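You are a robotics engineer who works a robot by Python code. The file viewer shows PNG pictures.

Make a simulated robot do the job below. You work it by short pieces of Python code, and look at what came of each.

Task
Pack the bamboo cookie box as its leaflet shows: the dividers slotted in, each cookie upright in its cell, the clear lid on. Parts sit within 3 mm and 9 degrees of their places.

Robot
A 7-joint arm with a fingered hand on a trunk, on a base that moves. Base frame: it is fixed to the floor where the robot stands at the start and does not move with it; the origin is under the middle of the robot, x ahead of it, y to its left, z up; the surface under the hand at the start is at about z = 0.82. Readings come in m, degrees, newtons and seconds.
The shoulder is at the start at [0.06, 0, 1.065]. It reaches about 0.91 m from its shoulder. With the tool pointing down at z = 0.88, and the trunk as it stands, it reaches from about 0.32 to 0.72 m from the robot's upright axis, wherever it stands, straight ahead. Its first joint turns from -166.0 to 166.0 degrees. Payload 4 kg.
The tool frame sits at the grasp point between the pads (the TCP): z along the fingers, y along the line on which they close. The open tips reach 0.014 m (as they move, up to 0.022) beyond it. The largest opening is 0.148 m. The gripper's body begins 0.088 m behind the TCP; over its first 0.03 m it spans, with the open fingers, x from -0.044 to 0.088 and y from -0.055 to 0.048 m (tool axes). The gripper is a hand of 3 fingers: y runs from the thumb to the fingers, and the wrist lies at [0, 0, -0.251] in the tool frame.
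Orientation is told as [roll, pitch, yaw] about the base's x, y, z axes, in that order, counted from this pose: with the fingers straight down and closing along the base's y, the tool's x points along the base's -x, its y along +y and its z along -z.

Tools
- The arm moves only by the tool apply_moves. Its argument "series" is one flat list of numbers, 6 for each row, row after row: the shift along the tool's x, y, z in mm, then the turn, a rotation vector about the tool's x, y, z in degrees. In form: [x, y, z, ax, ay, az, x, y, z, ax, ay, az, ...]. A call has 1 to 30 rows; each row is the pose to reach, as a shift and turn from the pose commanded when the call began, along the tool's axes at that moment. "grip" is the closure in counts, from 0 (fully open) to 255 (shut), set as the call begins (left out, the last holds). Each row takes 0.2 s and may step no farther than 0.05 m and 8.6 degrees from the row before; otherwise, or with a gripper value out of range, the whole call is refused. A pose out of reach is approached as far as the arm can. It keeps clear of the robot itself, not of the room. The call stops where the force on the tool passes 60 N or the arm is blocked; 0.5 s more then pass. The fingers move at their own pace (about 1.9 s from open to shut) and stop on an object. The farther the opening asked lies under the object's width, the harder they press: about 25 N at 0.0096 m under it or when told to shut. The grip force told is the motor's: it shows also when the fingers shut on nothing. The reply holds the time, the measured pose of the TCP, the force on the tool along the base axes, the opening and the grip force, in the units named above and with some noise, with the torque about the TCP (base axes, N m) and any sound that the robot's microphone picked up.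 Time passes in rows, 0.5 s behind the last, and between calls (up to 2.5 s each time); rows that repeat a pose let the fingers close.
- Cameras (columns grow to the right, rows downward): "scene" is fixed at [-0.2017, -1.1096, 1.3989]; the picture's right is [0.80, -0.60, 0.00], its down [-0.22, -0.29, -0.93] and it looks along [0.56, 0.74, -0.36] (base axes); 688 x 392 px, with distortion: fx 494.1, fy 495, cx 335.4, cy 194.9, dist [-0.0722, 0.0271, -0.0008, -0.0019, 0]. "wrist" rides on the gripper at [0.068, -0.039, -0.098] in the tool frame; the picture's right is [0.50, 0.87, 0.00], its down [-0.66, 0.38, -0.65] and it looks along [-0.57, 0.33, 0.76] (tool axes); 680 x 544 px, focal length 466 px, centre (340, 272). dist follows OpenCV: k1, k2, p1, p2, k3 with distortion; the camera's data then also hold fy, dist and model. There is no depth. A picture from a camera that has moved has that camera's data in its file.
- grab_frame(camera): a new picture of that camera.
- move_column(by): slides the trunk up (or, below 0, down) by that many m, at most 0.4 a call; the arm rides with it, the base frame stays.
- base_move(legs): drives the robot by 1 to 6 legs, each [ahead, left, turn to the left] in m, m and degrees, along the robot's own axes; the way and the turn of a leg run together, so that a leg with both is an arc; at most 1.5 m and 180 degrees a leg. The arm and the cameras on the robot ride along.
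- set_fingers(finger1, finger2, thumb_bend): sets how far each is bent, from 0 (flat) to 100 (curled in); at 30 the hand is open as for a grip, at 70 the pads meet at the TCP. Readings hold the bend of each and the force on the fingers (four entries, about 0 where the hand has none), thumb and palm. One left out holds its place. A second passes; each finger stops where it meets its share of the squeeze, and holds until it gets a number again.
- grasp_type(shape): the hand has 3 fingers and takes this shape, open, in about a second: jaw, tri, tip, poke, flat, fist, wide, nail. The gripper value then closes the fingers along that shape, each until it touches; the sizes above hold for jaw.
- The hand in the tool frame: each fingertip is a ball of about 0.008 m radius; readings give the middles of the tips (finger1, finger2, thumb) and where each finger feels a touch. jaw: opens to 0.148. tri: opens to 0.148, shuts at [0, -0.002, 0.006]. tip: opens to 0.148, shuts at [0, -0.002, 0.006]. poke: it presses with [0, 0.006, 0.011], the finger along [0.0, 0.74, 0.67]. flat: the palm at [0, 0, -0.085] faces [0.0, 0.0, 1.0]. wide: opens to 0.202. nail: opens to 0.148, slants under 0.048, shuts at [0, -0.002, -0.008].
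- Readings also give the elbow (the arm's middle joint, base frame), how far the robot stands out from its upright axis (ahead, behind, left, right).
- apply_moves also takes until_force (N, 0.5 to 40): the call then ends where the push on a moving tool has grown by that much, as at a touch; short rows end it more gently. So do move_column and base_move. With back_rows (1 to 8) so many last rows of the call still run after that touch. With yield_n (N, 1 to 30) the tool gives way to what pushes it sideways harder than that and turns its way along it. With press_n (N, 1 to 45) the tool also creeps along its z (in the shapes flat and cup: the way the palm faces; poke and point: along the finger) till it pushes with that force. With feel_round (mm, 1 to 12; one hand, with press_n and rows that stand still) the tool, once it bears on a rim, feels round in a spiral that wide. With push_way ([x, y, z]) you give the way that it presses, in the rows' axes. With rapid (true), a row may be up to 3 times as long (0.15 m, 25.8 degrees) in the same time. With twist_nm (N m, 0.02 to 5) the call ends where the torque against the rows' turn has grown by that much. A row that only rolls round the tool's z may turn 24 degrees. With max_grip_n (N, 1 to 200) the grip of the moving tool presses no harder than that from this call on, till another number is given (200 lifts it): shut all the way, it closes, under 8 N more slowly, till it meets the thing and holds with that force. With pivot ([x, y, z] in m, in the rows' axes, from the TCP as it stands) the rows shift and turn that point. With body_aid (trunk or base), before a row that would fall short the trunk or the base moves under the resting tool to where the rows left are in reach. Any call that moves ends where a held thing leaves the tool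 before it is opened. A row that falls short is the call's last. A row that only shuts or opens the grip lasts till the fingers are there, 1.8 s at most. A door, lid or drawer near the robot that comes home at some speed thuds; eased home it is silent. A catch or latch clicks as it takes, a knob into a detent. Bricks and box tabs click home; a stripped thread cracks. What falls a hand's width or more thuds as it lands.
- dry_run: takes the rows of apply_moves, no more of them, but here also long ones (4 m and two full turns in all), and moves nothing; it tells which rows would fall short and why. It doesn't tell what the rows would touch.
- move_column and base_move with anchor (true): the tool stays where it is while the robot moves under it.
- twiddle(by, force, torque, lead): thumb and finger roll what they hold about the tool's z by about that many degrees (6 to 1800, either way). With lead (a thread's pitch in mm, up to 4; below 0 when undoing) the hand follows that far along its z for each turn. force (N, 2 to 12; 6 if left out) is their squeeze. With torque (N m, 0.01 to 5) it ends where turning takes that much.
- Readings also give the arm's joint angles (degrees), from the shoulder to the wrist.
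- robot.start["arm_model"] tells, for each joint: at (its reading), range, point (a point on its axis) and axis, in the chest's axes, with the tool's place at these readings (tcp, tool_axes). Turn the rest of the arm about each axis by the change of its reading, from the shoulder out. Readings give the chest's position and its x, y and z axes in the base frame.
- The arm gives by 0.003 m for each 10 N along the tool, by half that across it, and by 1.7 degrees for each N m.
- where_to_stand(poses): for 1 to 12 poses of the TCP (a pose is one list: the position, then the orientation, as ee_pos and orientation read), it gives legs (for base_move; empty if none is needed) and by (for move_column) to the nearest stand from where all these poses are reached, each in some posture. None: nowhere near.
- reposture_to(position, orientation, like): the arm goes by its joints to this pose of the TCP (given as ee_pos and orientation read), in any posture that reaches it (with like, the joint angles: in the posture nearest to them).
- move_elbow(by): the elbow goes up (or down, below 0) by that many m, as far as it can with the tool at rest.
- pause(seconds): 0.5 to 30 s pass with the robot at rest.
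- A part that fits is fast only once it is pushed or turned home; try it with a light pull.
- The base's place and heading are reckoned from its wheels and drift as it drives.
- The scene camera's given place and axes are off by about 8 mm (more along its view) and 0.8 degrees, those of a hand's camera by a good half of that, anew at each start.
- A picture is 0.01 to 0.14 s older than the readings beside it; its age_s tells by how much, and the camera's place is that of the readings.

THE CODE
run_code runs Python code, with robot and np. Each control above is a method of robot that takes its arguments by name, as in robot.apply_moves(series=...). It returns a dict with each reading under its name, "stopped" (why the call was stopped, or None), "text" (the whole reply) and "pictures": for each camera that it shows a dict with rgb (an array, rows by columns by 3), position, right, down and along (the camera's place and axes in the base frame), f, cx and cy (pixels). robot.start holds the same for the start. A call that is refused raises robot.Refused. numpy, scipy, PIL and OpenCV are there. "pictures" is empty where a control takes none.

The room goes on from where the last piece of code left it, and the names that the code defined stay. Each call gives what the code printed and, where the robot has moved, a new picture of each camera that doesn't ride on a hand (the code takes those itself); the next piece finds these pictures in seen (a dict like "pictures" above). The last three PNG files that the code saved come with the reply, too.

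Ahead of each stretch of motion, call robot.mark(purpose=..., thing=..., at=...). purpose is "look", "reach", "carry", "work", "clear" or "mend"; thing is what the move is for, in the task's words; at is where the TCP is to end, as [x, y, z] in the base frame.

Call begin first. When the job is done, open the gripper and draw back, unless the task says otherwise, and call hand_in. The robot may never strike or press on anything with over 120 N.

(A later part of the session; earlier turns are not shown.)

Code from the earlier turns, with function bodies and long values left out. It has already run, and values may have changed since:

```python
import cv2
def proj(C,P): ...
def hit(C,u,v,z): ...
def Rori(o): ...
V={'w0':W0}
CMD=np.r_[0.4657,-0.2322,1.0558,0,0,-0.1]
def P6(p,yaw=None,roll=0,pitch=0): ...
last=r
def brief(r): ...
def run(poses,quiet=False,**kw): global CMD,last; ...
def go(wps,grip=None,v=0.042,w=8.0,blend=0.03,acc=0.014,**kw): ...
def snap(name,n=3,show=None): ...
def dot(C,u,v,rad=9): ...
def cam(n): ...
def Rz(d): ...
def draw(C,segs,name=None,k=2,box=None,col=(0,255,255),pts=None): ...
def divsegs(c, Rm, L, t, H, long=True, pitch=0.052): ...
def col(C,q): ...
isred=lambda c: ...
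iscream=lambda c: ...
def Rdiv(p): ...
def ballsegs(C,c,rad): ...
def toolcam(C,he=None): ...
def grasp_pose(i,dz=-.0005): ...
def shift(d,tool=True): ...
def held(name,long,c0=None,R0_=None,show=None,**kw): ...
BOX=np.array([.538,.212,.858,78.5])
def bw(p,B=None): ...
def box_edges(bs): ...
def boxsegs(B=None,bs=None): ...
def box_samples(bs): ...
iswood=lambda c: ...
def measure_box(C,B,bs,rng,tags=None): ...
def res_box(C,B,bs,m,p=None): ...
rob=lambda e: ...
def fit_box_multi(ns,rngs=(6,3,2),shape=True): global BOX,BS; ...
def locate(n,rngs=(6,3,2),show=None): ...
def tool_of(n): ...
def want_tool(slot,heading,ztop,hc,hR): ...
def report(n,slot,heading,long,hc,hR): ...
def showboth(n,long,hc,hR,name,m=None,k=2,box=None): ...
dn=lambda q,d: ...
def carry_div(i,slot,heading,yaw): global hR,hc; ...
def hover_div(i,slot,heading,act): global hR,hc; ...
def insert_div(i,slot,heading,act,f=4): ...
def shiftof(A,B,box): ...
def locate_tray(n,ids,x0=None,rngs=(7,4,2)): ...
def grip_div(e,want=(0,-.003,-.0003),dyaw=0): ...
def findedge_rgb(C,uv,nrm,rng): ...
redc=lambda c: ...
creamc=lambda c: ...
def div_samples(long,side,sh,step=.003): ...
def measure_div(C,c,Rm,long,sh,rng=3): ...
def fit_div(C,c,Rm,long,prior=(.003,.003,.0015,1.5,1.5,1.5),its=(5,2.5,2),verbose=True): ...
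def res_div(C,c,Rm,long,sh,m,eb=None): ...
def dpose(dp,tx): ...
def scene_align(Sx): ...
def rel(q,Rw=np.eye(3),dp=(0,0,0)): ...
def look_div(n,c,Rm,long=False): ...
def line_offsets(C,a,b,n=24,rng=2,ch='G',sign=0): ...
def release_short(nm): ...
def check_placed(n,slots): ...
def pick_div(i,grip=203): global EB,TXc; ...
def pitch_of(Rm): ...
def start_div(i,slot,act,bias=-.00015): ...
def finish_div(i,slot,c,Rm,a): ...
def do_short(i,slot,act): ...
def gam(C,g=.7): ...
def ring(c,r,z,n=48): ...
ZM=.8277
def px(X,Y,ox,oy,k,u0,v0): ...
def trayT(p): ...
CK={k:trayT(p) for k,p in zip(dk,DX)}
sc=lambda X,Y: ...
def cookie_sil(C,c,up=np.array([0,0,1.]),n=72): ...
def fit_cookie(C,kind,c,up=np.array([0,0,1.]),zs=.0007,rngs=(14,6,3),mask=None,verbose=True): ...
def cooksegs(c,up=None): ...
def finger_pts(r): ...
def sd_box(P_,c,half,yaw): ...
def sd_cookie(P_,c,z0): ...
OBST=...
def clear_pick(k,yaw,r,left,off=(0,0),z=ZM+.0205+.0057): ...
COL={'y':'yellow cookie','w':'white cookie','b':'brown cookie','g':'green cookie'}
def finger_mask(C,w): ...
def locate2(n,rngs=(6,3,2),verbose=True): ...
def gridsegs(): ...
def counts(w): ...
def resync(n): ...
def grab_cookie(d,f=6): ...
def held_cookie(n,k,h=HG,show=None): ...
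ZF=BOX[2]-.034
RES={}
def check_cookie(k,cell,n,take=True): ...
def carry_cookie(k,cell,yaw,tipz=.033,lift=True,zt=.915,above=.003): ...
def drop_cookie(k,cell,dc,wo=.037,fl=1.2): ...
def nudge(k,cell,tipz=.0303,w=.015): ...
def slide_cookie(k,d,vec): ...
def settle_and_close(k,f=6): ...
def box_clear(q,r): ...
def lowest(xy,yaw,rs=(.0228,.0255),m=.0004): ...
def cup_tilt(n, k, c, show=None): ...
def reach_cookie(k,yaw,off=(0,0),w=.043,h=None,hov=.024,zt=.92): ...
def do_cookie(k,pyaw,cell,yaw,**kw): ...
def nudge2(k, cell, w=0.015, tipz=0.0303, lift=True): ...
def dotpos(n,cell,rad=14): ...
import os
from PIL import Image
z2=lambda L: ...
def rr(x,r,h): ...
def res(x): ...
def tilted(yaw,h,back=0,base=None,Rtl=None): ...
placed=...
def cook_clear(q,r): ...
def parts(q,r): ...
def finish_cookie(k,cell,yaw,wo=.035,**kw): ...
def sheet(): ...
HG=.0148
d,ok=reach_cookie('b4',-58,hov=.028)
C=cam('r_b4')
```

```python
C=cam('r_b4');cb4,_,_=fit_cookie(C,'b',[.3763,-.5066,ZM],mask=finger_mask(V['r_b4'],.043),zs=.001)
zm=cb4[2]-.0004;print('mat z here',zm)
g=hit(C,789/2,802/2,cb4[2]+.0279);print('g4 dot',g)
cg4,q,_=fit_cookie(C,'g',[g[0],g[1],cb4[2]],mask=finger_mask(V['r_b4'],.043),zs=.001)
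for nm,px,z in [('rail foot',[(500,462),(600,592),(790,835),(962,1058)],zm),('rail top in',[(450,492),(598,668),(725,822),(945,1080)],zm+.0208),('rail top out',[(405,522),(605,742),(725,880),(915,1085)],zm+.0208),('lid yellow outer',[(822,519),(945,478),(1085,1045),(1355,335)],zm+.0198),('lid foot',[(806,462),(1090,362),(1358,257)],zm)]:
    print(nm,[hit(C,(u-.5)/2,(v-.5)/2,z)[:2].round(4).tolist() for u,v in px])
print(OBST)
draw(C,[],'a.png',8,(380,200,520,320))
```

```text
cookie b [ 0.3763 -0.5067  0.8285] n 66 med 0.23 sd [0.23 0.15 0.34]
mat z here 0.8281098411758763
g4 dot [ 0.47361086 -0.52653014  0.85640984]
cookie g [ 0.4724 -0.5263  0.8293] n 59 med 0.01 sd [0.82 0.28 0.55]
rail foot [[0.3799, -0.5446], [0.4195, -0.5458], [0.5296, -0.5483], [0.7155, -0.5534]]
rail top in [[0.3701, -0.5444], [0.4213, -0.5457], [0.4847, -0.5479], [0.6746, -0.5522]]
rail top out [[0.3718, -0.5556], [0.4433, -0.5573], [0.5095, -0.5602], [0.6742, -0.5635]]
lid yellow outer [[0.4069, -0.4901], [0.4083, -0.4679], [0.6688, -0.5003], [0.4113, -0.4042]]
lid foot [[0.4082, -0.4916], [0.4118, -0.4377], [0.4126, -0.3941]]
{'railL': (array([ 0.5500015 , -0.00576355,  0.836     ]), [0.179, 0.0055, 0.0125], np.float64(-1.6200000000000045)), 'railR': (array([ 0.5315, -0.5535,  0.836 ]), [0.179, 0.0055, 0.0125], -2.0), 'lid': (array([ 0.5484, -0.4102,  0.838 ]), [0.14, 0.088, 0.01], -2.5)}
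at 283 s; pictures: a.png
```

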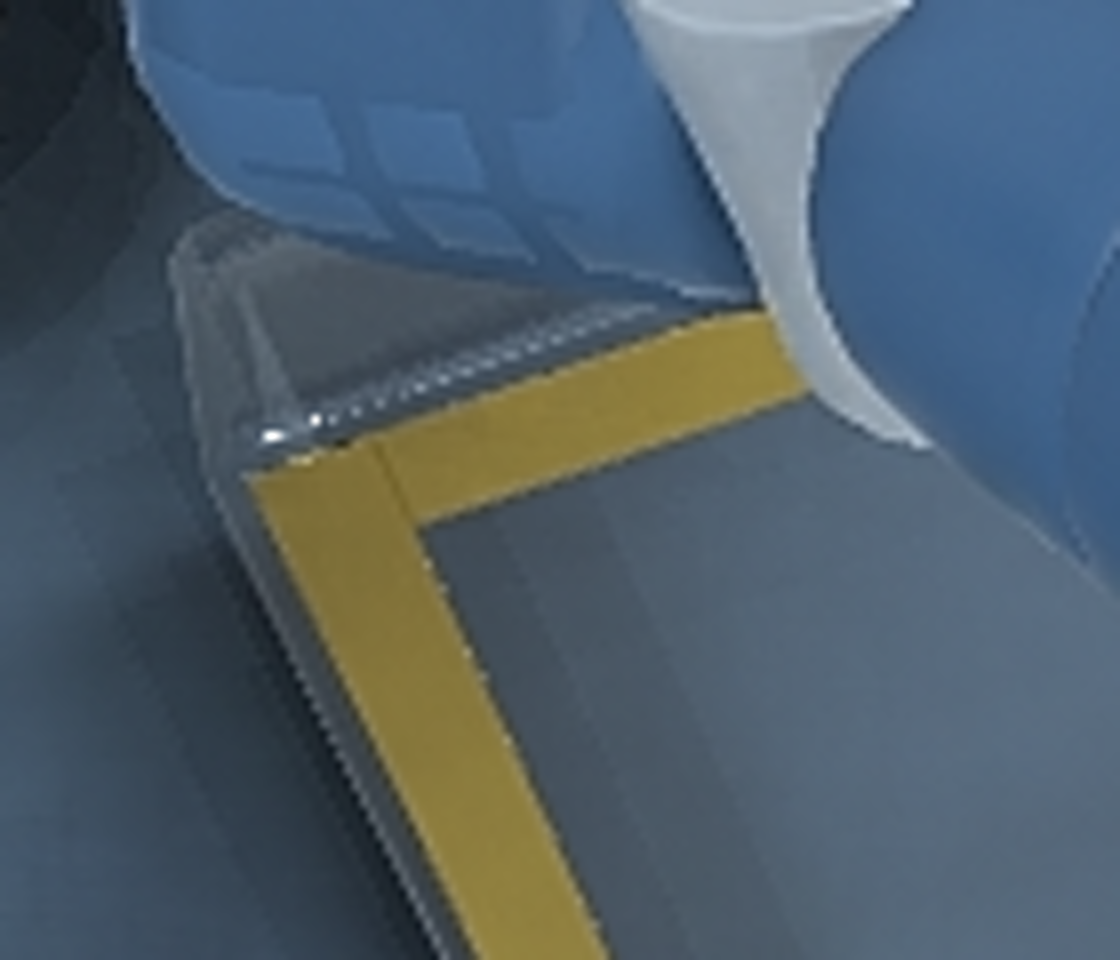

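```python
CK['b4']=cb4[:2].copy();CK['g4']=np.array([.4735,-.5265])
OBST['railR']=(np.array([.5315,-.5540,.836]),[.179,.0055,.0125],-1.5)
print(clear_pick('b4',-58,.0295,['b4','g4'],z=ZM+HG+.0057))
def descend(d):
    q=shift(d,False);q1=CMD.copy();q1[:2]+=(q[:2]-q1[:2])*.7;q1[2]-=.003
    run([q1,q+[0,0,.016,0,0,0],q+[0,0,.008,0,0,0],q+[0,0,.002,0,0,0],q],quiet=True)
def settle_and_close(k,f=6):
    n='g_'+k;snap(n,2);c,med=held_cookie(n,k,h=HG);d=np.r_[c[:2],np.clip(c[2]-HG-.0057,-.002,.002)]
    if med>.8 or np.abs(d).max()>.004:print('off');return False
    q=shift(d) if np.linalg.norm(d)>.0006 else CMD.copy()
    run([q]*(5 if np.linalg.norm(d)>.0006 else 1),grip=255,max_grip_n=f);print(last['fingertips'])
    if last['finger_force']<2: run([CMD.copy()])
    n='h_'+k;snap(n,2);c,med=held_cookie(n,k,h=HG);tl=cup_tilt(n,k,c);print('tilt in grip',(tl*1000).round(2))
    return not(min(np.array(last['finger forces'])[[0,1,4]])<2 or last['gripper_width']<.027 or c[2]>.0228 or np.hypot(*tl)>.001)
descend(d);ok=settle_and_close('b4');print(ok)
if ok: ok=finish_cookie('b4',(0,.052),-41.6);print(ok)
```

```text
(np.float64(0.009764105654991943), 'railR')
g_b4 tool [ 0.3785 -0.5038  0.8468] [  0.27  -0.39 -58.42] cmd [  0.3828  -0.5062   0.846    0.       0.     -58.    ]
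cookie b [ 0.0002 -0.0033  0.0201] n 41 med 0.17 sd [0.22 0.12 0.28]
t 285.3 stop None ee [0.3757, -0.5052, 0.8478] [0.4, -0.4, -58.3] F [0.2, -0.1, -0.3] M [-0.03, 0.01, 0.0] w 0.0299 ff 6.1 [5.2, 5.1, 0.0, 0.0, 5.2, 0.1] {'touch': [[0.016, 0.0091, 0.0059], [-0.0139, 0.0085, 0.0063], [0.0004, -0.0165, 0.0056]]}
[[0.021, 0.0122, 0.0064], [-0.019, 0.0105, 0.0062], [0.0002, -0.0211, 0.0048]]
h_b4 tool [ 0.3749 -0.5059  0.8481] [  0.31  -0.4  -58.36] cmd [  0.3799  -0.5079   0.8464   0.       0.     -58.    ]
cookie b [0.0007 0.0014 0.0193] n 27 med 0.35 sd [0.26 0.17 0.34]
tilt in grip [0.03 0.3 ]
True
c_b4 tool [0.4873 0.2241 0.8661] [ -0.1   -0.57 -42.28] cmd [  0.4874   0.2227   0.8672   0.       0.     -41.6   ]
locate c_b4 129 229 [-0.04 -0.04 -0.01] [-0.44 -0.48 -0.21]
cookie b [0.0004 0.0014 0.0182] n 35 med 0.4 sd [0.23 0.13 0.28]
w 0.0303 ff [5.6, 5.9, 0.0, 0.0, 4.7, 0.1] over cell [ 2.1  0.3 23.1]
tilt [0.25 0.42] comp [1.2 1.9 0. ] tip z 0.0328
e_b4 tool [0.487  0.2246 0.8626] [ -0.04  -0.42 -42.33] cmd [  0.487    0.2237   0.8631   0.       0.     -41.6   ]
cookie b [0.0014 0.0012 0.018 ] n 36 med 0.25 sd [0.22 0.13 0.26]
at release [ 2.7  0.6 21. ] [-0.3, -0.2, 0.2] [3.4, 3.1, 0.1, 0.1, 2.4, 0.0] [0.44 0.19]
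t 292.4 stop None ee [0.4891, 0.2247, 0.8643] [0.2, -0.4, -42.2] F [0.8, 0.3, -0.2] M [0.04, -0.02, -0.01] w 0.034 ff 0.0 [0.3, 0.0, 0.0, 0.0, 0.0, 0.1] {}
d_b4 tool [0.487  0.2247 0.8624] [ -0.03  -0.42 -42.33] cmd [  0.487    0.2237   0.8631   0.       0.     -41.6   ]
locate d_b4 121 235 [-0.12 -0.16  0.03] [ 0.45 -0.97  1.08]
cookie b [0.4838 0.2204 0.8246] n 5 med 0.42 sd [0.34 0.3  0.4 ]
==> b4 (0, 0.052) off [-2.9  3.1  0. ]
fall shift in tool [-0.7 -6.1  0. ]
False
at 292 s; pictures: scene, b.png, c.png
```

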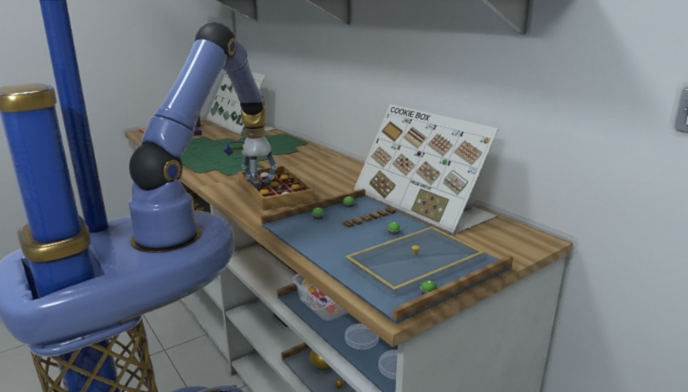

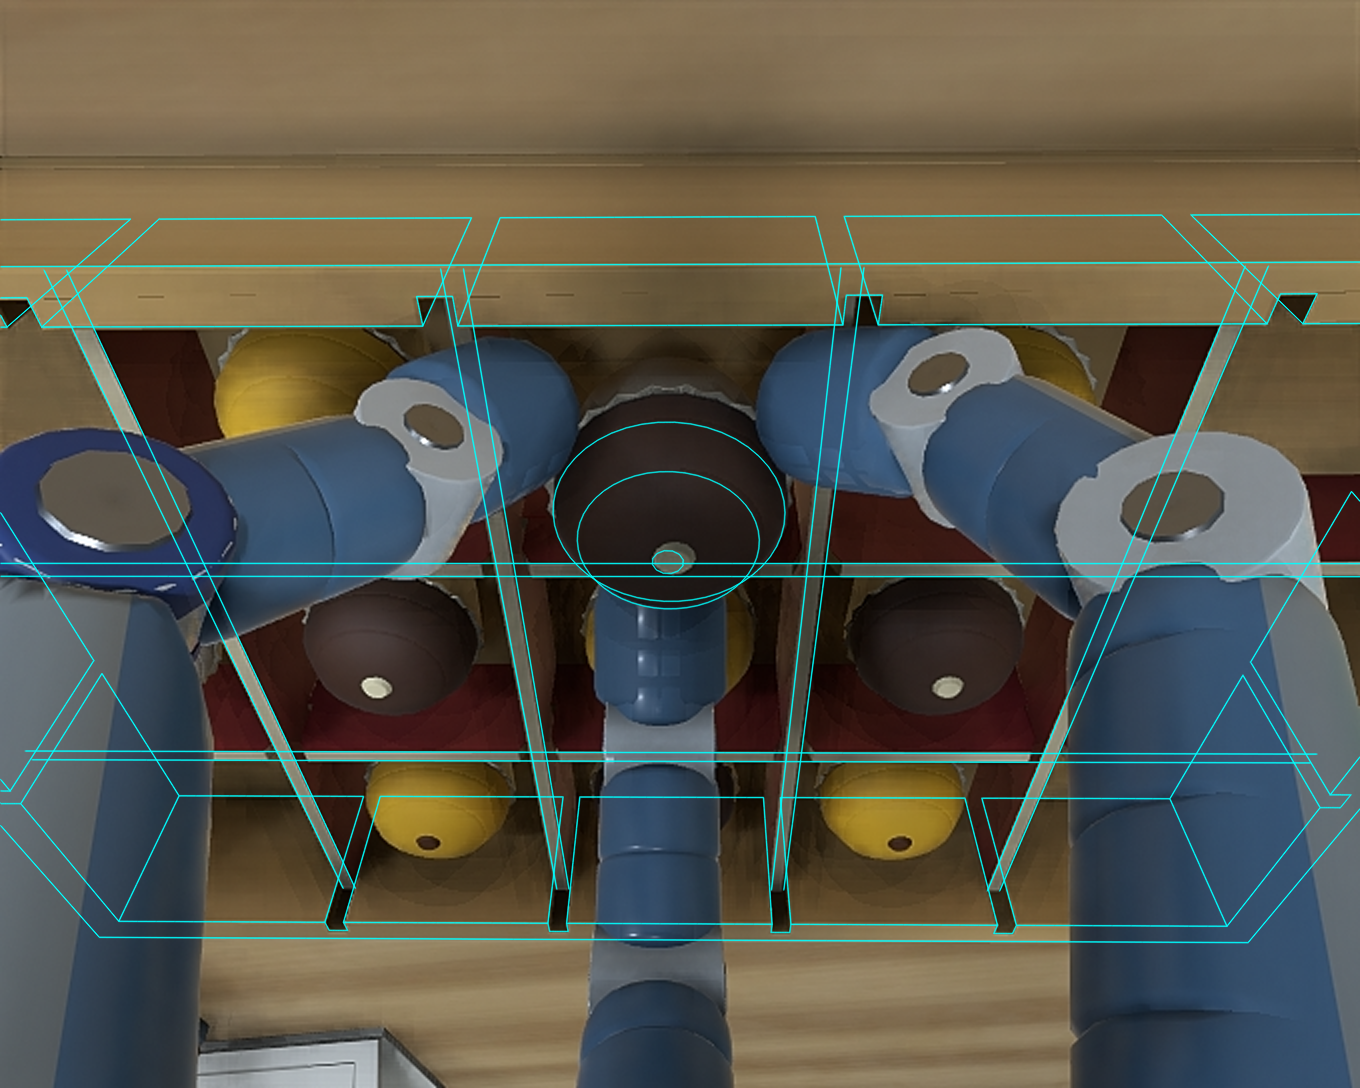

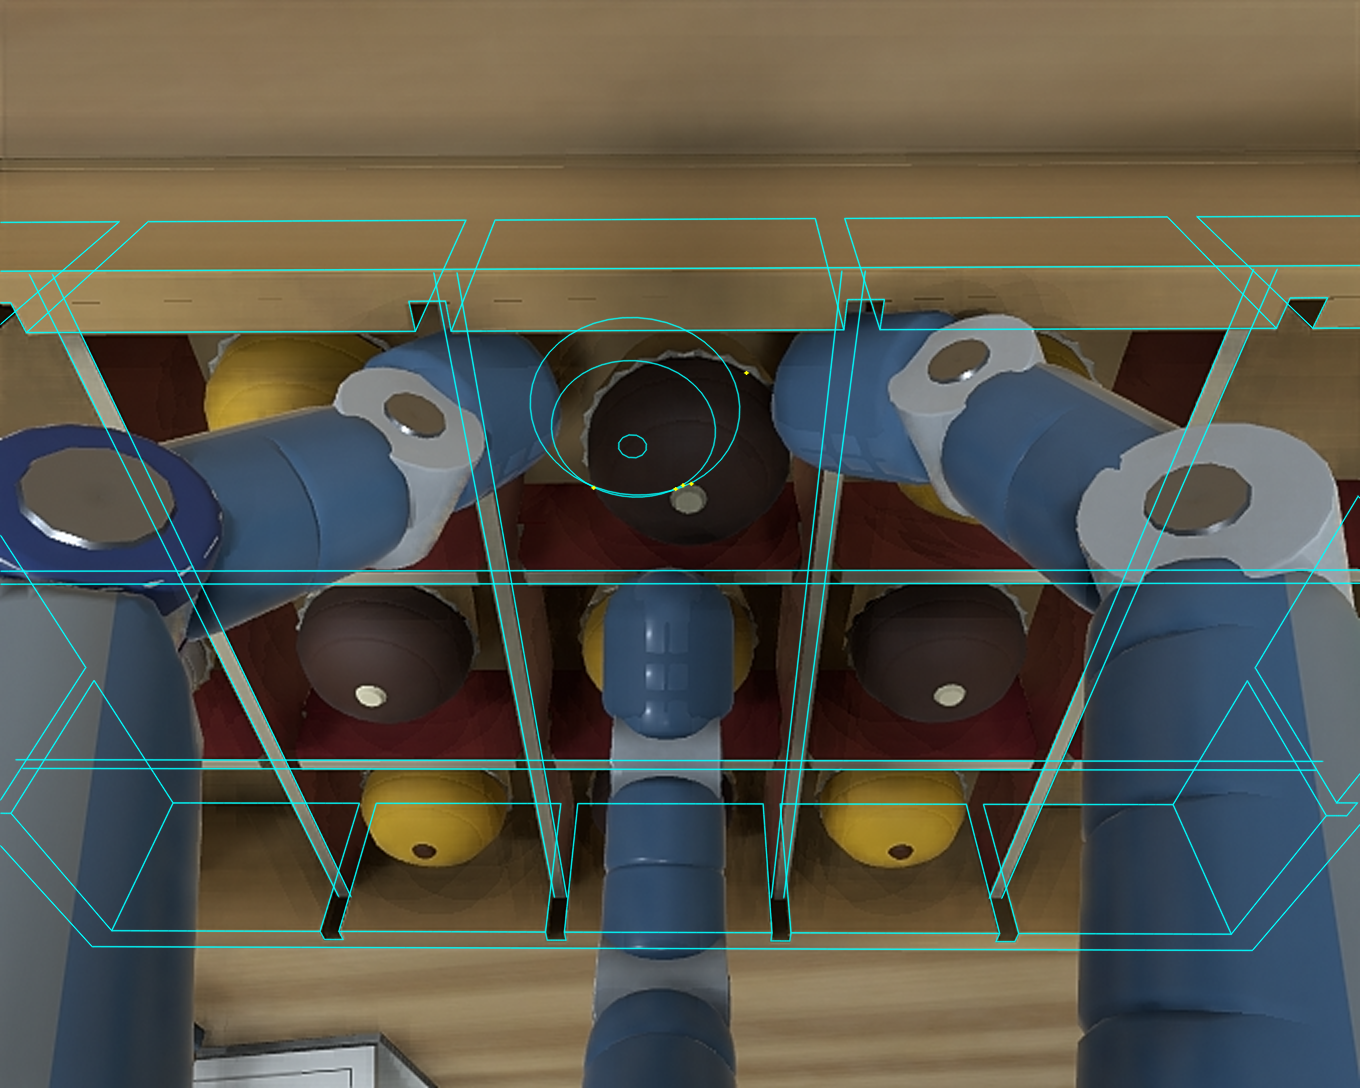

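```python
def find_dot(n,kind,cell,R=.0095):
    C=cam(n);c0=bw([*cell,-.034]);top=c0+[0,0,.0279];u=proj(C,top[None])[0]
    dist=(top-C['position'])@C['along'];rp=C['f']*.0022/dist;im=C['rgb'].astype(np.float32)
    g={'b':im.mean(2),'g':im[...,2]+im[...,0]*.5,'y':-(im[...,0]+im[...,1])/2}[kind]
    dog=cv2.GaussianBlur(g,(0,0),rp*.6)-cv2.GaussianBlur(g,(0,0),rp*1.3)
    m=np.zeros(g.shape,np.uint8);cv2.fillConvexPoly(m,np.int32([proj(C,a[None])[0] for a,b in ring(top,R,top[2],24)]),1)
    dog[m==0]=-1e9;v_,u_=np.unravel_index(dog.argmax(),dog.shape)
    dd=dot(C,u_,v_,rad=int(rp*2.1)+1);return hit(C,*dd,top[2])-[0,0,.0279],dog.max()
def check_cookie(k,cell,n,take=True):
    if take:snap(n);locate2(n)
    c0=bw([cell[0],cell[1],-.034]);ci=c0
    if k[0]!='w':ci,sc=find_dot(n,k[0],cell);print('by dot',(Rz(BOX[3]).T@(ci-c0)*1000).round(1),round(float(sc),1))
    c,q,med=fit_cookie(cam(n),k[0],ci,mask=finger_mask(V[n],V[n]['r']['gripper_width']),zs=.0004,rngs=(20,8,3) if k[0]=='w' else (5,3))
    if k[0]!='w':c=ci if med>.8 or len(q)<20 else (c+ci)/2
    e=Rz(BOX[3]).T@(c-c0)*1000;RES[k]=e;print('==>',k,cell,'off',e.round(1))
    draw(cam(n),boxsegs()+gridsegs()+cooksegs(c),'c.png',2,pts=q)
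    if take:resync(n)
    return np.hypot(e[0],e[1])<2.2
print(check_cookie('b4',(0,.052),'d_b4',take=False))
```

```text
by dot [ 4.9 -6.5  0. ] 34.7
cookie b [0.4948 0.2262 0.8249] n 40 med 0.24 sd [0.23 0.09 0.28]
==> b4 (0, 0.052) off [ 4.9 -6.5  0.2]
False
at 292 s; pictures: c.png
```

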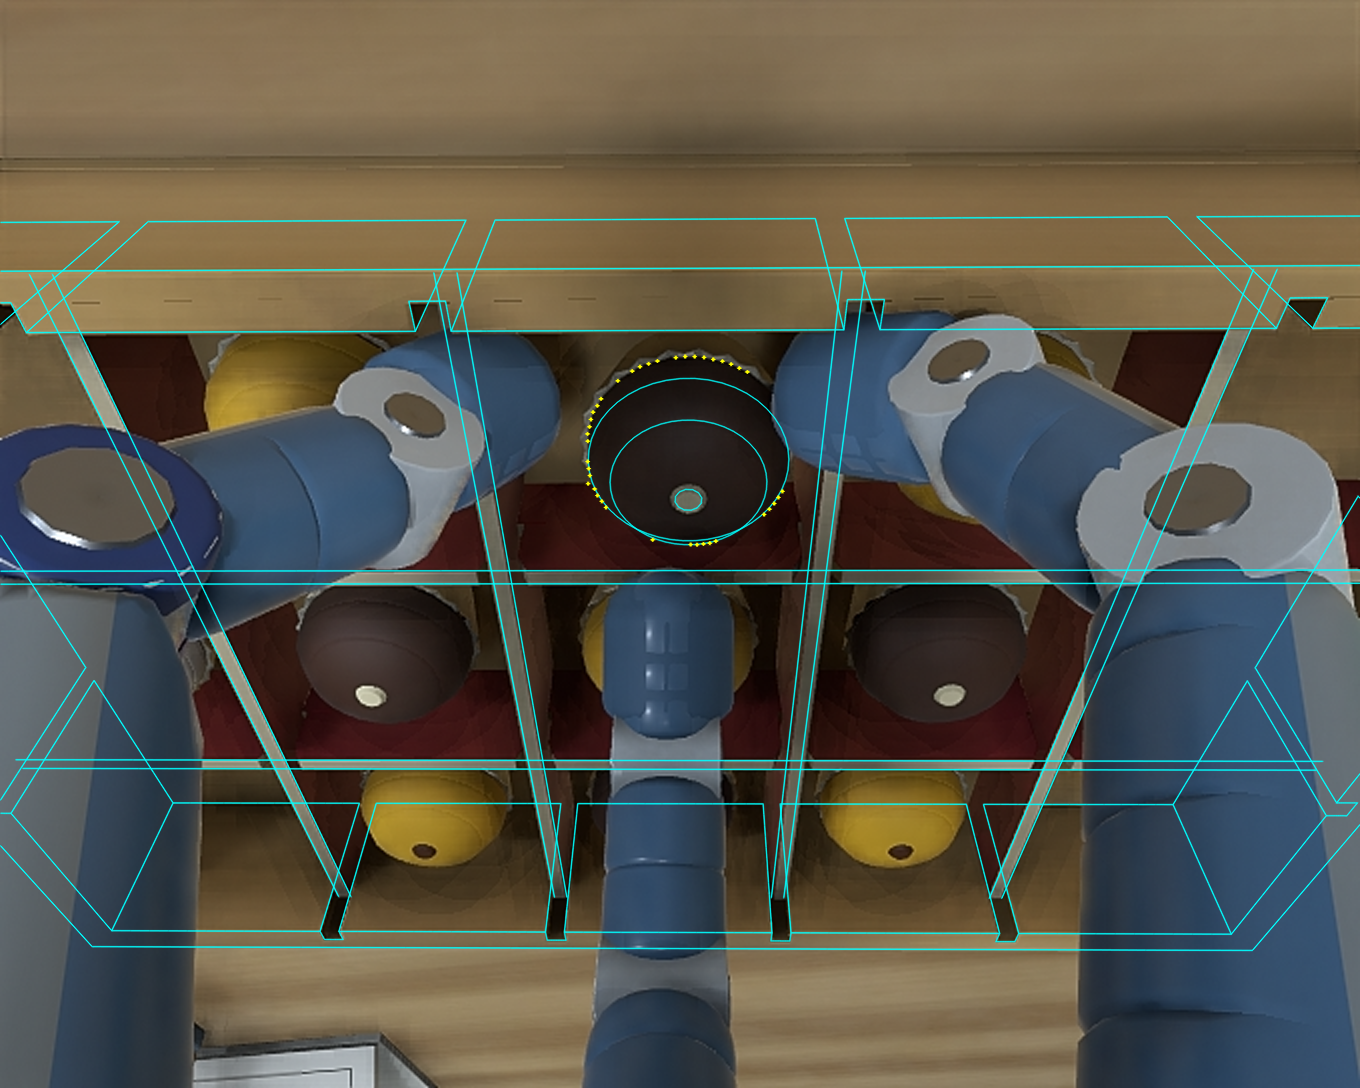

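```python
def nudge3(k,cell,yaw=None):
    e=RES[k][:2]/1000;t=bw([cell[0],cell[1],0]);yaw=CMD[5] if yaw is None else yaw
    zc=lambda r:.0143+.021*np.sqrt(1-(r/.024)**2)
    best=None
    for f in (1,.9,.8,.7):
        for w in (.015,.013,.011,.009):
            r=w/2+.008;c=bw([cell[0]+e[0]*f,cell[1]+e[1]*f,0]);cl=box_clear(P6([c[0],c[1],ZF+zc(r)+.0057],yaw),r)
            if cl>0 and best is None and (1-f)*np.linalg.norm(e)<.0018:best=(f,w,zc(r),c)
    if best is None:print('no cage');return None
    f,w,tipz,c=best;u=(t-c)/np.linalg.norm(t-c);print('cage share',f,'w',w,'tip z',round(tipz,4))
    G=P6([c[0],c[1],ZF+tipz+.0058],yaw);robot.mark(purpose='mend',thing=COL[k[0]],at=[float(t[0]),float(t[1]),float(G[2])])
    a=CMD.copy();b=G.copy();b[2]=G[2]+.0045;m=(a+b)/2;m[2]=max(a[2],b[2])
    run([a*.8+m*.2,m,b],grip=counts(w),quiet=True)
    n='n_'+k;snap(n,2);locate2(n,verbose=False);p,Rt=tool_of(n);print('tool in cell',(Rz(BOX[3]).T@(p-bw([cell[0],cell[1],-.034]))*1000).round(1));resync(n)
    r_=run([G+[0,0,z,0,0,0] for z in (.0025,.0012,0)],until_force=1.5)
    n='n2_'+k;snap(n,2);locate2(n,verbose=False);p,Rt=tool_of(n);print('tool in cell',(Rz(BOX[3]).T@(p-bw([cell[0],cell[1],-.034]))*1000).round(1))
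    d=np.r_[t[:2]+u[:2]*.001-p[:2],np.clip(G[2]-p[2],-.0008,0)];q=CMD.copy()
    run([q+np.r_[d*f,0,0,0] for f in ((.3,.7,1) if np.linalg.norm(d)<.007 else (.15,.45,.8,1))])
    robot.mark(purpose='clear',thing=COL[k[0]],at=[float(CMD[0]),float(CMD[1]),float(CMD[2]+.026)])
    go([shift([0,0,.026],False)],v=.02,acc=.008,quiet=True)
    return check_cookie(k,cell,'d2_'+k)
print(nudge3('b4',(0,.052)));placed['b4']=(0,.052)
```

```text
cage share 1 w 0.011 tip z 0.0317
n_b4 tool [0.4951 0.2268 0.8661] [  0.03  -0.45 -42.21] cmd [  0.4948   0.2262   0.8666   0.       0.     -41.6   ]
tool in cell [ 5.4 -6.5 42.2]
t 294.6 stop stopped in row 3: the force on the tool changed by as much as was asked; the commanded pose now lies on the row's line, as far along as the tool got ee [0.494, 0.2248, 0.8651] [0.2, -0.4, -42.2] F [-0.9, 1.0, 0.1] M [0.0, 0.04, -0.01] w 0.0114 ff 0.1 [0.6, 0.0, 0.1, 0.1, 0.0, 0.0] {'touch': [[0.0098, 0.0069, 0.0149], None, None]}
n2_b4 tool [0.4947 0.2263 0.8642] [  0.06  -0.66 -42.25] cmd [  0.494    0.2248   0.8651   0.       0.     -41.6   ]
tool in cell [ 4.5 -6.5 39.7]
t 295.7 stop None ee [0.4873, 0.2237, 0.8647] [0.3, -0.5, -42.2] F [0.0, -0.5, 1.0] M [0.0, -0.03, 0.0] w 0.0115 ff 0.1 [0.3, 0.7, 0.1, 0.1, 0.0, 0.0] {'touch': [None, [-0.0103, 0.0068, 0.0152], None]}
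d2_b4 tool [0.486  0.2228 0.8909] [  0.11  -0.55 -42.2 ] cmd [  0.4859   0.2213   0.8903   0.       0.     -41.6   ]
locate d2_b4 136 215 [-0.13 -0.08 -0.1 ] [-0.05 -0.48 -0.49]
by dot [-0.2 -0.6  0. ] 51.1
cookie b [0.488  0.2224 0.8248] n 31 med 0.21 sd [0.22 0.14 0.37]
==> b4 (0, 0.052) off [-0.1 -0.6  0.1]
True
at 297 s; pictures: scene, c.png
```

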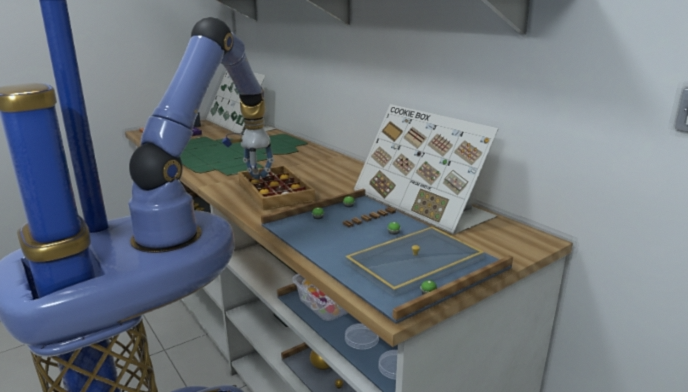

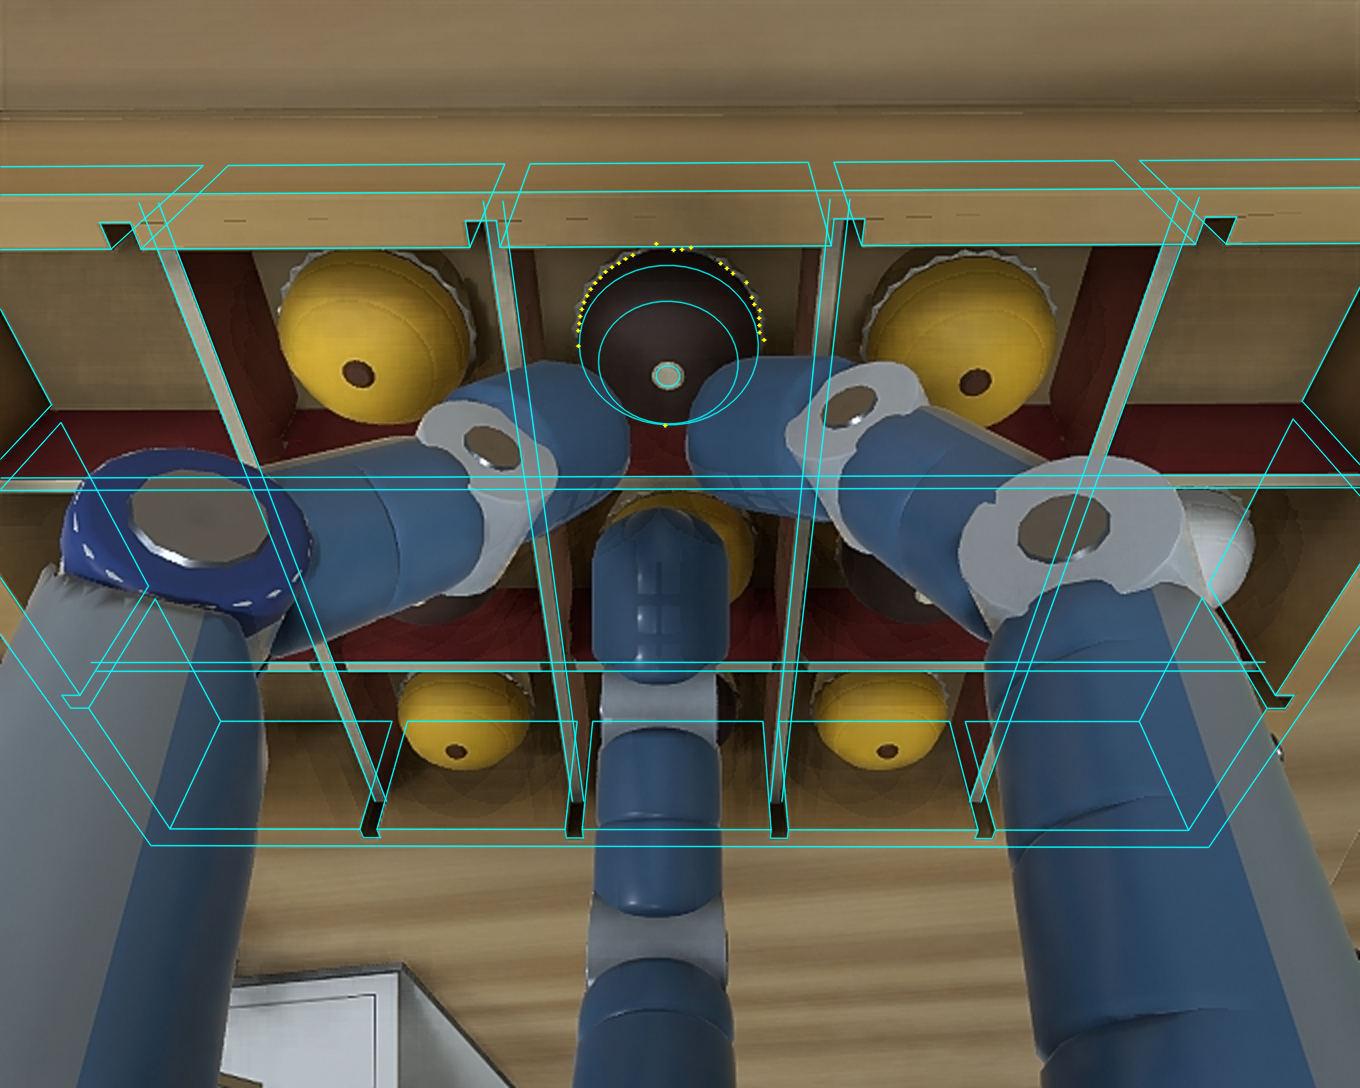

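```python
HG=.0156
def finish_cookie(k,cell,yaw,wo=.0345,bias=.0008,**kw):
    aim=(cell[0]-np.sign(cell[0])*bias,cell[1]-np.sign(cell[1])*bias)
    t=bw([*aim,0])[:2];tz=lowest(t,yaw,m=.0007)
    dc=carry_cookie(k,aim,yaw,tz,above=.004,**kw)
    if dc is None:return False
    d,cH=dc;tl=cup_tilt('c_'+k,k,cH);comp=np.r_[3*tl,0];comp*=min(1,.002/max(np.linalg.norm(comp),1e-9))
    xy=(CMD[:3]+d+Rori(CMD[3:])@comp)[:2];tz=lowest(xy,yaw,m=.0007);q=P6([*xy,ZF+tz+.0057]);q1=CMD+(q-CMD)*.4;q2=CMD+(q-CMD)*.85
    print('tilt',(tl*1000).round(2),'comp',(comp*1000).round(1),'tip z',round(tz,4))
    r=run([q1,q2,q],quiet=True,max_grip_n=1.3)
    if r['stopped']:brief(r);return False
    n='e_'+k;snap(n,2);locate2(n,verbose=False);p,Rt=tool_of(n);c2,_=held_cookie(n,k,h=HG);e=Rz(BOX[3]).T@(p+Rt@c2-bw([*cell,-.034]))*1000;print('at release',e.round(1),last['force'],last['finger forces'],(cup_tilt(n,k,c2)*1000).round(2))
    robot.mark(purpose='clear',thing=COL[k[0]],at=[float(CMD[0]),float(CMD[1]),.884])
    run([CMD.copy()],grip=counts(wo),max_grip_n=1.3)
    ok=check_cookie(k,cell,'d_'+k);dd=np.r_[(RES[k]-e)[:2],0];print('fall shift in tool',(Rt.T@Rz(BOX[3])@dd).round(1));return ok
def do_cookie(k,pyaw,cell,yaw,**kw):
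    d,ok=reach_cookie(k,pyaw,**kw)
    if not ok:print('look',d);return False
    descend(d)
    if not settle_and_close(k):print('grip?');return False
    return finish_cookie(k,cell,yaw)
for b in (0,.0008,.002,.003):print(b,lowest(bw([.104-b,.052-b,0])[:2],-26.6,m=.0007))
CK['g1']=CK['g1']-[.003,0]
print(clear_pick('g1',-26.6,.0295,['g1','g2','g3'],z=ZM+HG+.0057))
ok=do_cookie('g1',-26.6,(.104,.052),-26.6);print(ok);sheet()
```

```text
0 0.04019999999999994
0.0008 0.03919999999999994
0.002 0.03779999999999995
0.003 0.03699999999999996
(np.float64(0.008780771110433046), 'railL')
r_g1 tool [ 0.5171 -0.0633  0.8754] [ -0.45  -0.34 -27.28] cmd [  0.5193  -0.062    0.873    0.       0.     -26.6   ]
cookie g [ 0.5175 -0.0624  0.829 ] n 76 med 0.22 sd [0.22 0.05 0.3 ]
moved by [-1.8 -0.4] in tool [ 0.3  1.3 46.4]
g_g1 tool [ 0.5194 -0.0617  0.8478] [ -0.37  -0.4  -27.3 ] cmd [  0.5197  -0.0612   0.8475   0.       0.     -26.6   ]
cookie g [ 0.0006 -0.0004  0.0203] n 62 med 0.23 sd [0.17 0.1  0.21]
t 302.0 stop None ee [0.5171, -0.0606, 0.8494] [-0.3, -0.5, -27.1] F [0.1, -0.1, 0.0] M [0.01, -0.01, 0.01] w 0.0306 ff 6.3 [5.0, 5.1, 0.1, 0.0, 4.6, 0.1] {'touch': [[0.0144, 0.008, 0.0071], [-0.0145, 0.0066, 0.0066], [-0.0007, -0.0174, 0.0069]]}
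[[0.0192, 0.0102, 0.0046], [-0.0193, 0.0095, 0.0063], [0.0003, -0.0231, 0.0059]]
h_g1 tool [ 0.5188 -0.0622  0.8494] [ -0.46  -0.41 -27.12] cmd [  0.519   -0.0613   0.8484   0.       0.     -26.6   ]
cookie g [ 0.0005 -0.0006  0.0209] n 37 med 0.24 sd [0.22 0.13 0.27]
tilt in grip [-0.27 -0.57]
c_g1 tool [0.5096 0.3247 0.8718] [ -0.51  -0.39 -27.31] cmd [  0.5089   0.3236   0.8736   0.       0.     -26.6   ]
locate c_g1 85 106 [-0.1  -0.17  0.11] [-1.01 -0.79  0.54]
cookie g [ 0.0005 -0.0005  0.0212] n 36 med 0.26 sd [0.23 0.13 0.28]
w 0.0301 ff [4.7, 4.4, 0.1, 0.0, 4.6, 0.1] over cell [-0.4  0.9 26.5]
tilt [-0.17 -0.45] comp [-0.5 -1.3  0. ] tip z 0.0382
e_g1 tool [0.5109 0.3233 0.8694] [ -0.41  -0.46 -27.21] cmd [  0.5094   0.3227   0.8685   0.       0.     -26.6   ]
cookie g [ 0.0008 -0.0005  0.021 ] n 36 med 0.19 sd [0.22 0.12 0.27]
at release [-1.5 -1.9 23.5] [-0.1, -0.6, -0.5] [1.2, 1.3, 0.0, 0.0, 1.5, 0.0] [ 0.08 -0.23]
t 307.5 stop None ee [0.5114, 0.3242, 0.8691] [-0.3, -0.4, -27.1] F [0.3, -0.2, -0.7] M [0.03, 0.02, -0.01] w 0.0346 ff 0.1 [0.0, 0.0, 0.1, 0.0, 0.1, 0.0] {}
d_g1 tool [0.5109 0.3233 0.8695] [ -0.41  -0.46 -27.21] cmd [  0.5094   0.3227   0.8685   0.       0.     -26.6   ]
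locate d_g1 88 104 [-0.1  -0.15  0.01] [-0.24 -0.42 -0.33]
by dot [-4.1  1.8  0. ] 64.3
cookie g [0.506  0.3209 0.8249] n 47 med 0.25 sd [0.22 0.07 0.3 ]
==> g1 (0.104, 0.052) off [-4.1  1.7  0.1]
fall shift in tool [ 2.8 -3.4 -0. ]
False
at 307 s; pictures: scene, s.png
```

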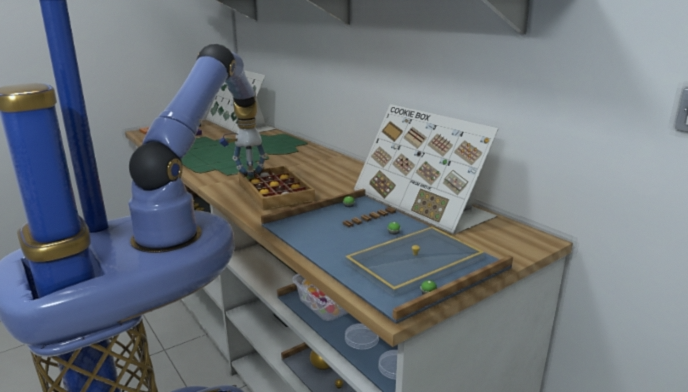

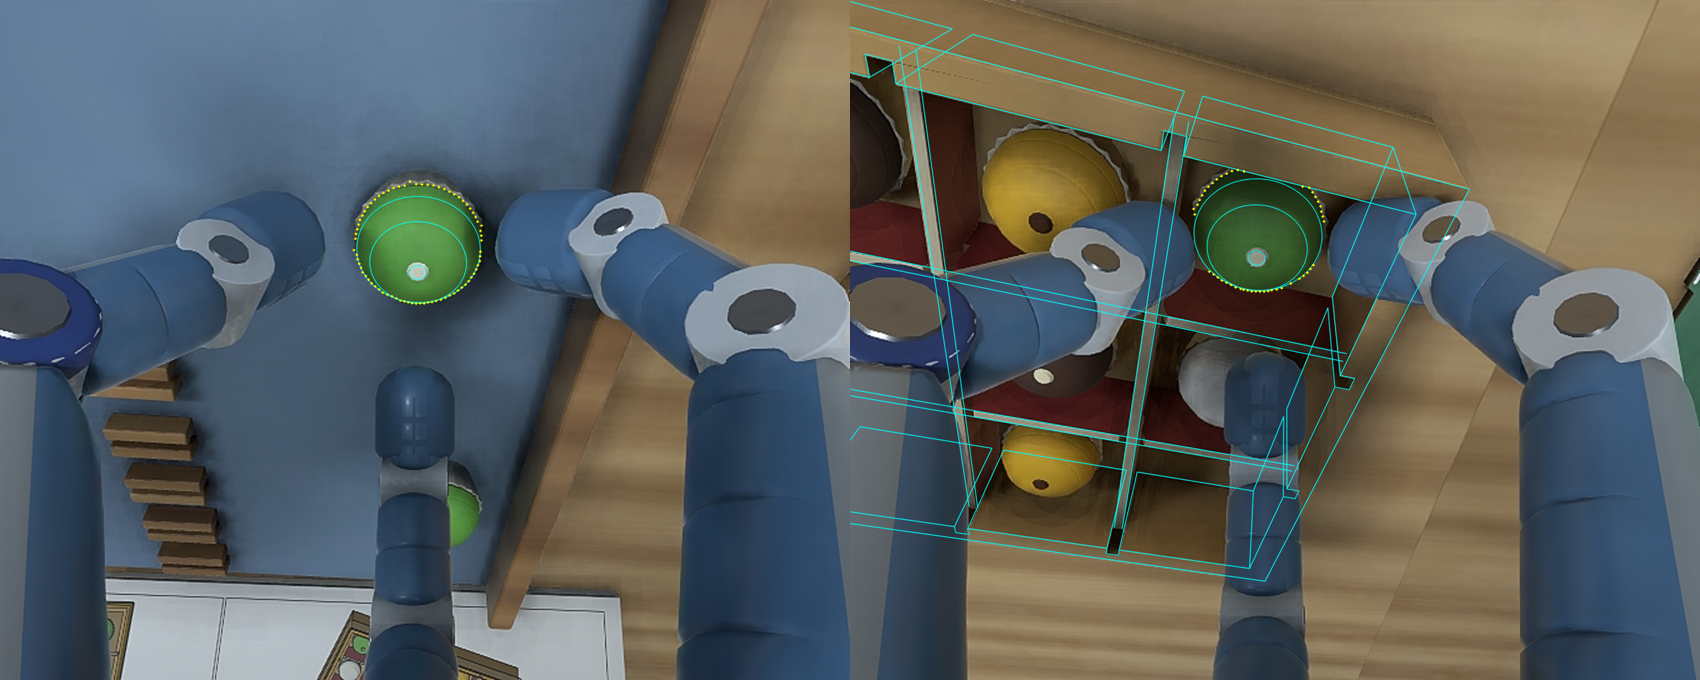

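```python
def nudge3(k,cell,yaw=None):
    e=RES[k][:2]/1000;t=bw([cell[0],cell[1],0]);yaw=CMD[5] if yaw is None else yaw
    ZC={.015:.0303,.013:.0314,.011:.0325,.009:.0334}
    best=None
    for f in (1,.9,.8,.7):
        for w in ZC:
            r=w/2+.008;c=bw([cell[0]+e[0]*f,cell[1]+e[1]*f,0]);cl=min(box_clear(P6([p_[0],p_[1],ZF+ZC[w]+.0057],yaw),r) for p_ in (c,t+(t-c)/np.linalg.norm(t-c)*.001))
            if cl>0 and best is None and (1-f)*np.linalg.norm(e)<.0018:best=(f,w,ZC[w],c)
    if best is None:print('no cage');return None
    f,w,tipz,c=best;u=(t-c)/np.linalg.norm(t-c);print('cage share',f,'w',w,'tip z',round(tipz,4))
    G=P6([c[0],c[1],ZF+tipz+.0058],yaw);robot.mark(purpose='mend',thing=COL[k[0]],at=[float(t[0]),float(t[1]),float(G[2])])
    a=CMD.copy();b=G.copy();b[2]=G[2]+.0045;m=(a+b)/2;m[2]=max(a[2],b[2])
    run([a*.8+m*.2,m,b],grip=counts(w),max_grip_n=6,quiet=True)
    n='n_'+k;snap(n,2);locate2(n,verbose=False);p,Rt=tool_of(n);print('tool in cell',(Rz(BOX[3]).T@(p-bw([cell[0],cell[1],-.034]))*1000).round(1));resync(n)
    r_=run([G+[0,0,z,0,0,0] for z in (.0025,.0012,0)],until_force=1.5)
    n='n2_'+k;snap(n,2);locate2(n,verbose=False);p,Rt=tool_of(n);print('tool in cell',(Rz(BOX[3]).T@(p-bw([cell[0],cell[1],-.034]))*1000).round(1))
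    d=np.r_[t[:2]+u[:2]*.001-p[:2],np.clip(G[2]-p[2],-.0008,0)];q=CMD.copy()
    run([q+np.r_[d*f,0,0,0] for f in ((.3,.7,1) if np.linalg.norm(d)<.007 else (.15,.45,.8,1))])
    robot.mark(purpose='clear',thing=COL[k[0]],at=[float(CMD[0]),float(CMD[1]),float(CMD[2]+.026)])
    go([shift([0,0,.026],False)],v=.02,acc=.008,quiet=True)
    return check_cookie(k,cell,'d2_'+k)
print(nudge3('g1',(.104,.052)));placed['g1']=(.104,.052)
```

```text
cage share 1 w 0.011 tip z 0.0325
n_g1 tool [0.5072 0.3211 0.8661] [ -0.38  -0.48 -27.19] cmd [  0.5059   0.3209   0.8674   0.       0.     -26.6   ]
tool in cell [-4.4  0.5 42.9]
t 310.8 stop stopped in row 3: the force on the tool changed by as much as was asked; the commanded pose now lies on the row's line, as far along as the tool got ee [0.5053, 0.3217, 0.8643] [-0.3, -0.5, -27.1] F [0.4, -0.3, 1.4] M [0.02, -0.01, 0.01] w 0.0113 ff 0.0 [0.0, 0.9, 0.0, 0.0, 0.1, 0.0] {'touch': [None, [-0.0116, 0.0044, 0.0149], None]}
n2_g1 tool [0.5054 0.3208 0.8644] [ -0.31  -0.43 -27.21] cmd [  0.5053   0.3217   0.8643   0.       0.     -26.6   ]
tool in cell [-4.   2.  39.2]
t 311.8 stop None ee [0.5076, 0.3271, 0.8623] [-0.4, -0.4, -27.2] F [-0.2, -0.5, 0.4] M [0.02, 0.02, 0.0] w 0.0117 ff 0.1 [0.1, 0.0, 0.0, 0.1, 0.5, 0.0] {'touch': [None, None, [-0.0006, -0.0126, 0.0133]]}
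d2_g1 tool [0.5093 0.3249 0.8898] [ -0.36  -0.38 -27.23] cmd [  0.5086   0.3261   0.8895   0.       0.     -26.6   ]
locate d2_g1 79 98 [-0.04 -0.14 -0.02] [-1.08  0.52  0.53]
by dot [-1.9  1.4  0. ] 69.0
cookie g [0.5068 0.323  0.825 ] n 49 med 0.42 sd [0.2  0.08 0.32]
==> g1 (0.104, 0.052) off [-1.9  1.3  0.2]
False
at 313 s; pictures: scene, c.png
```

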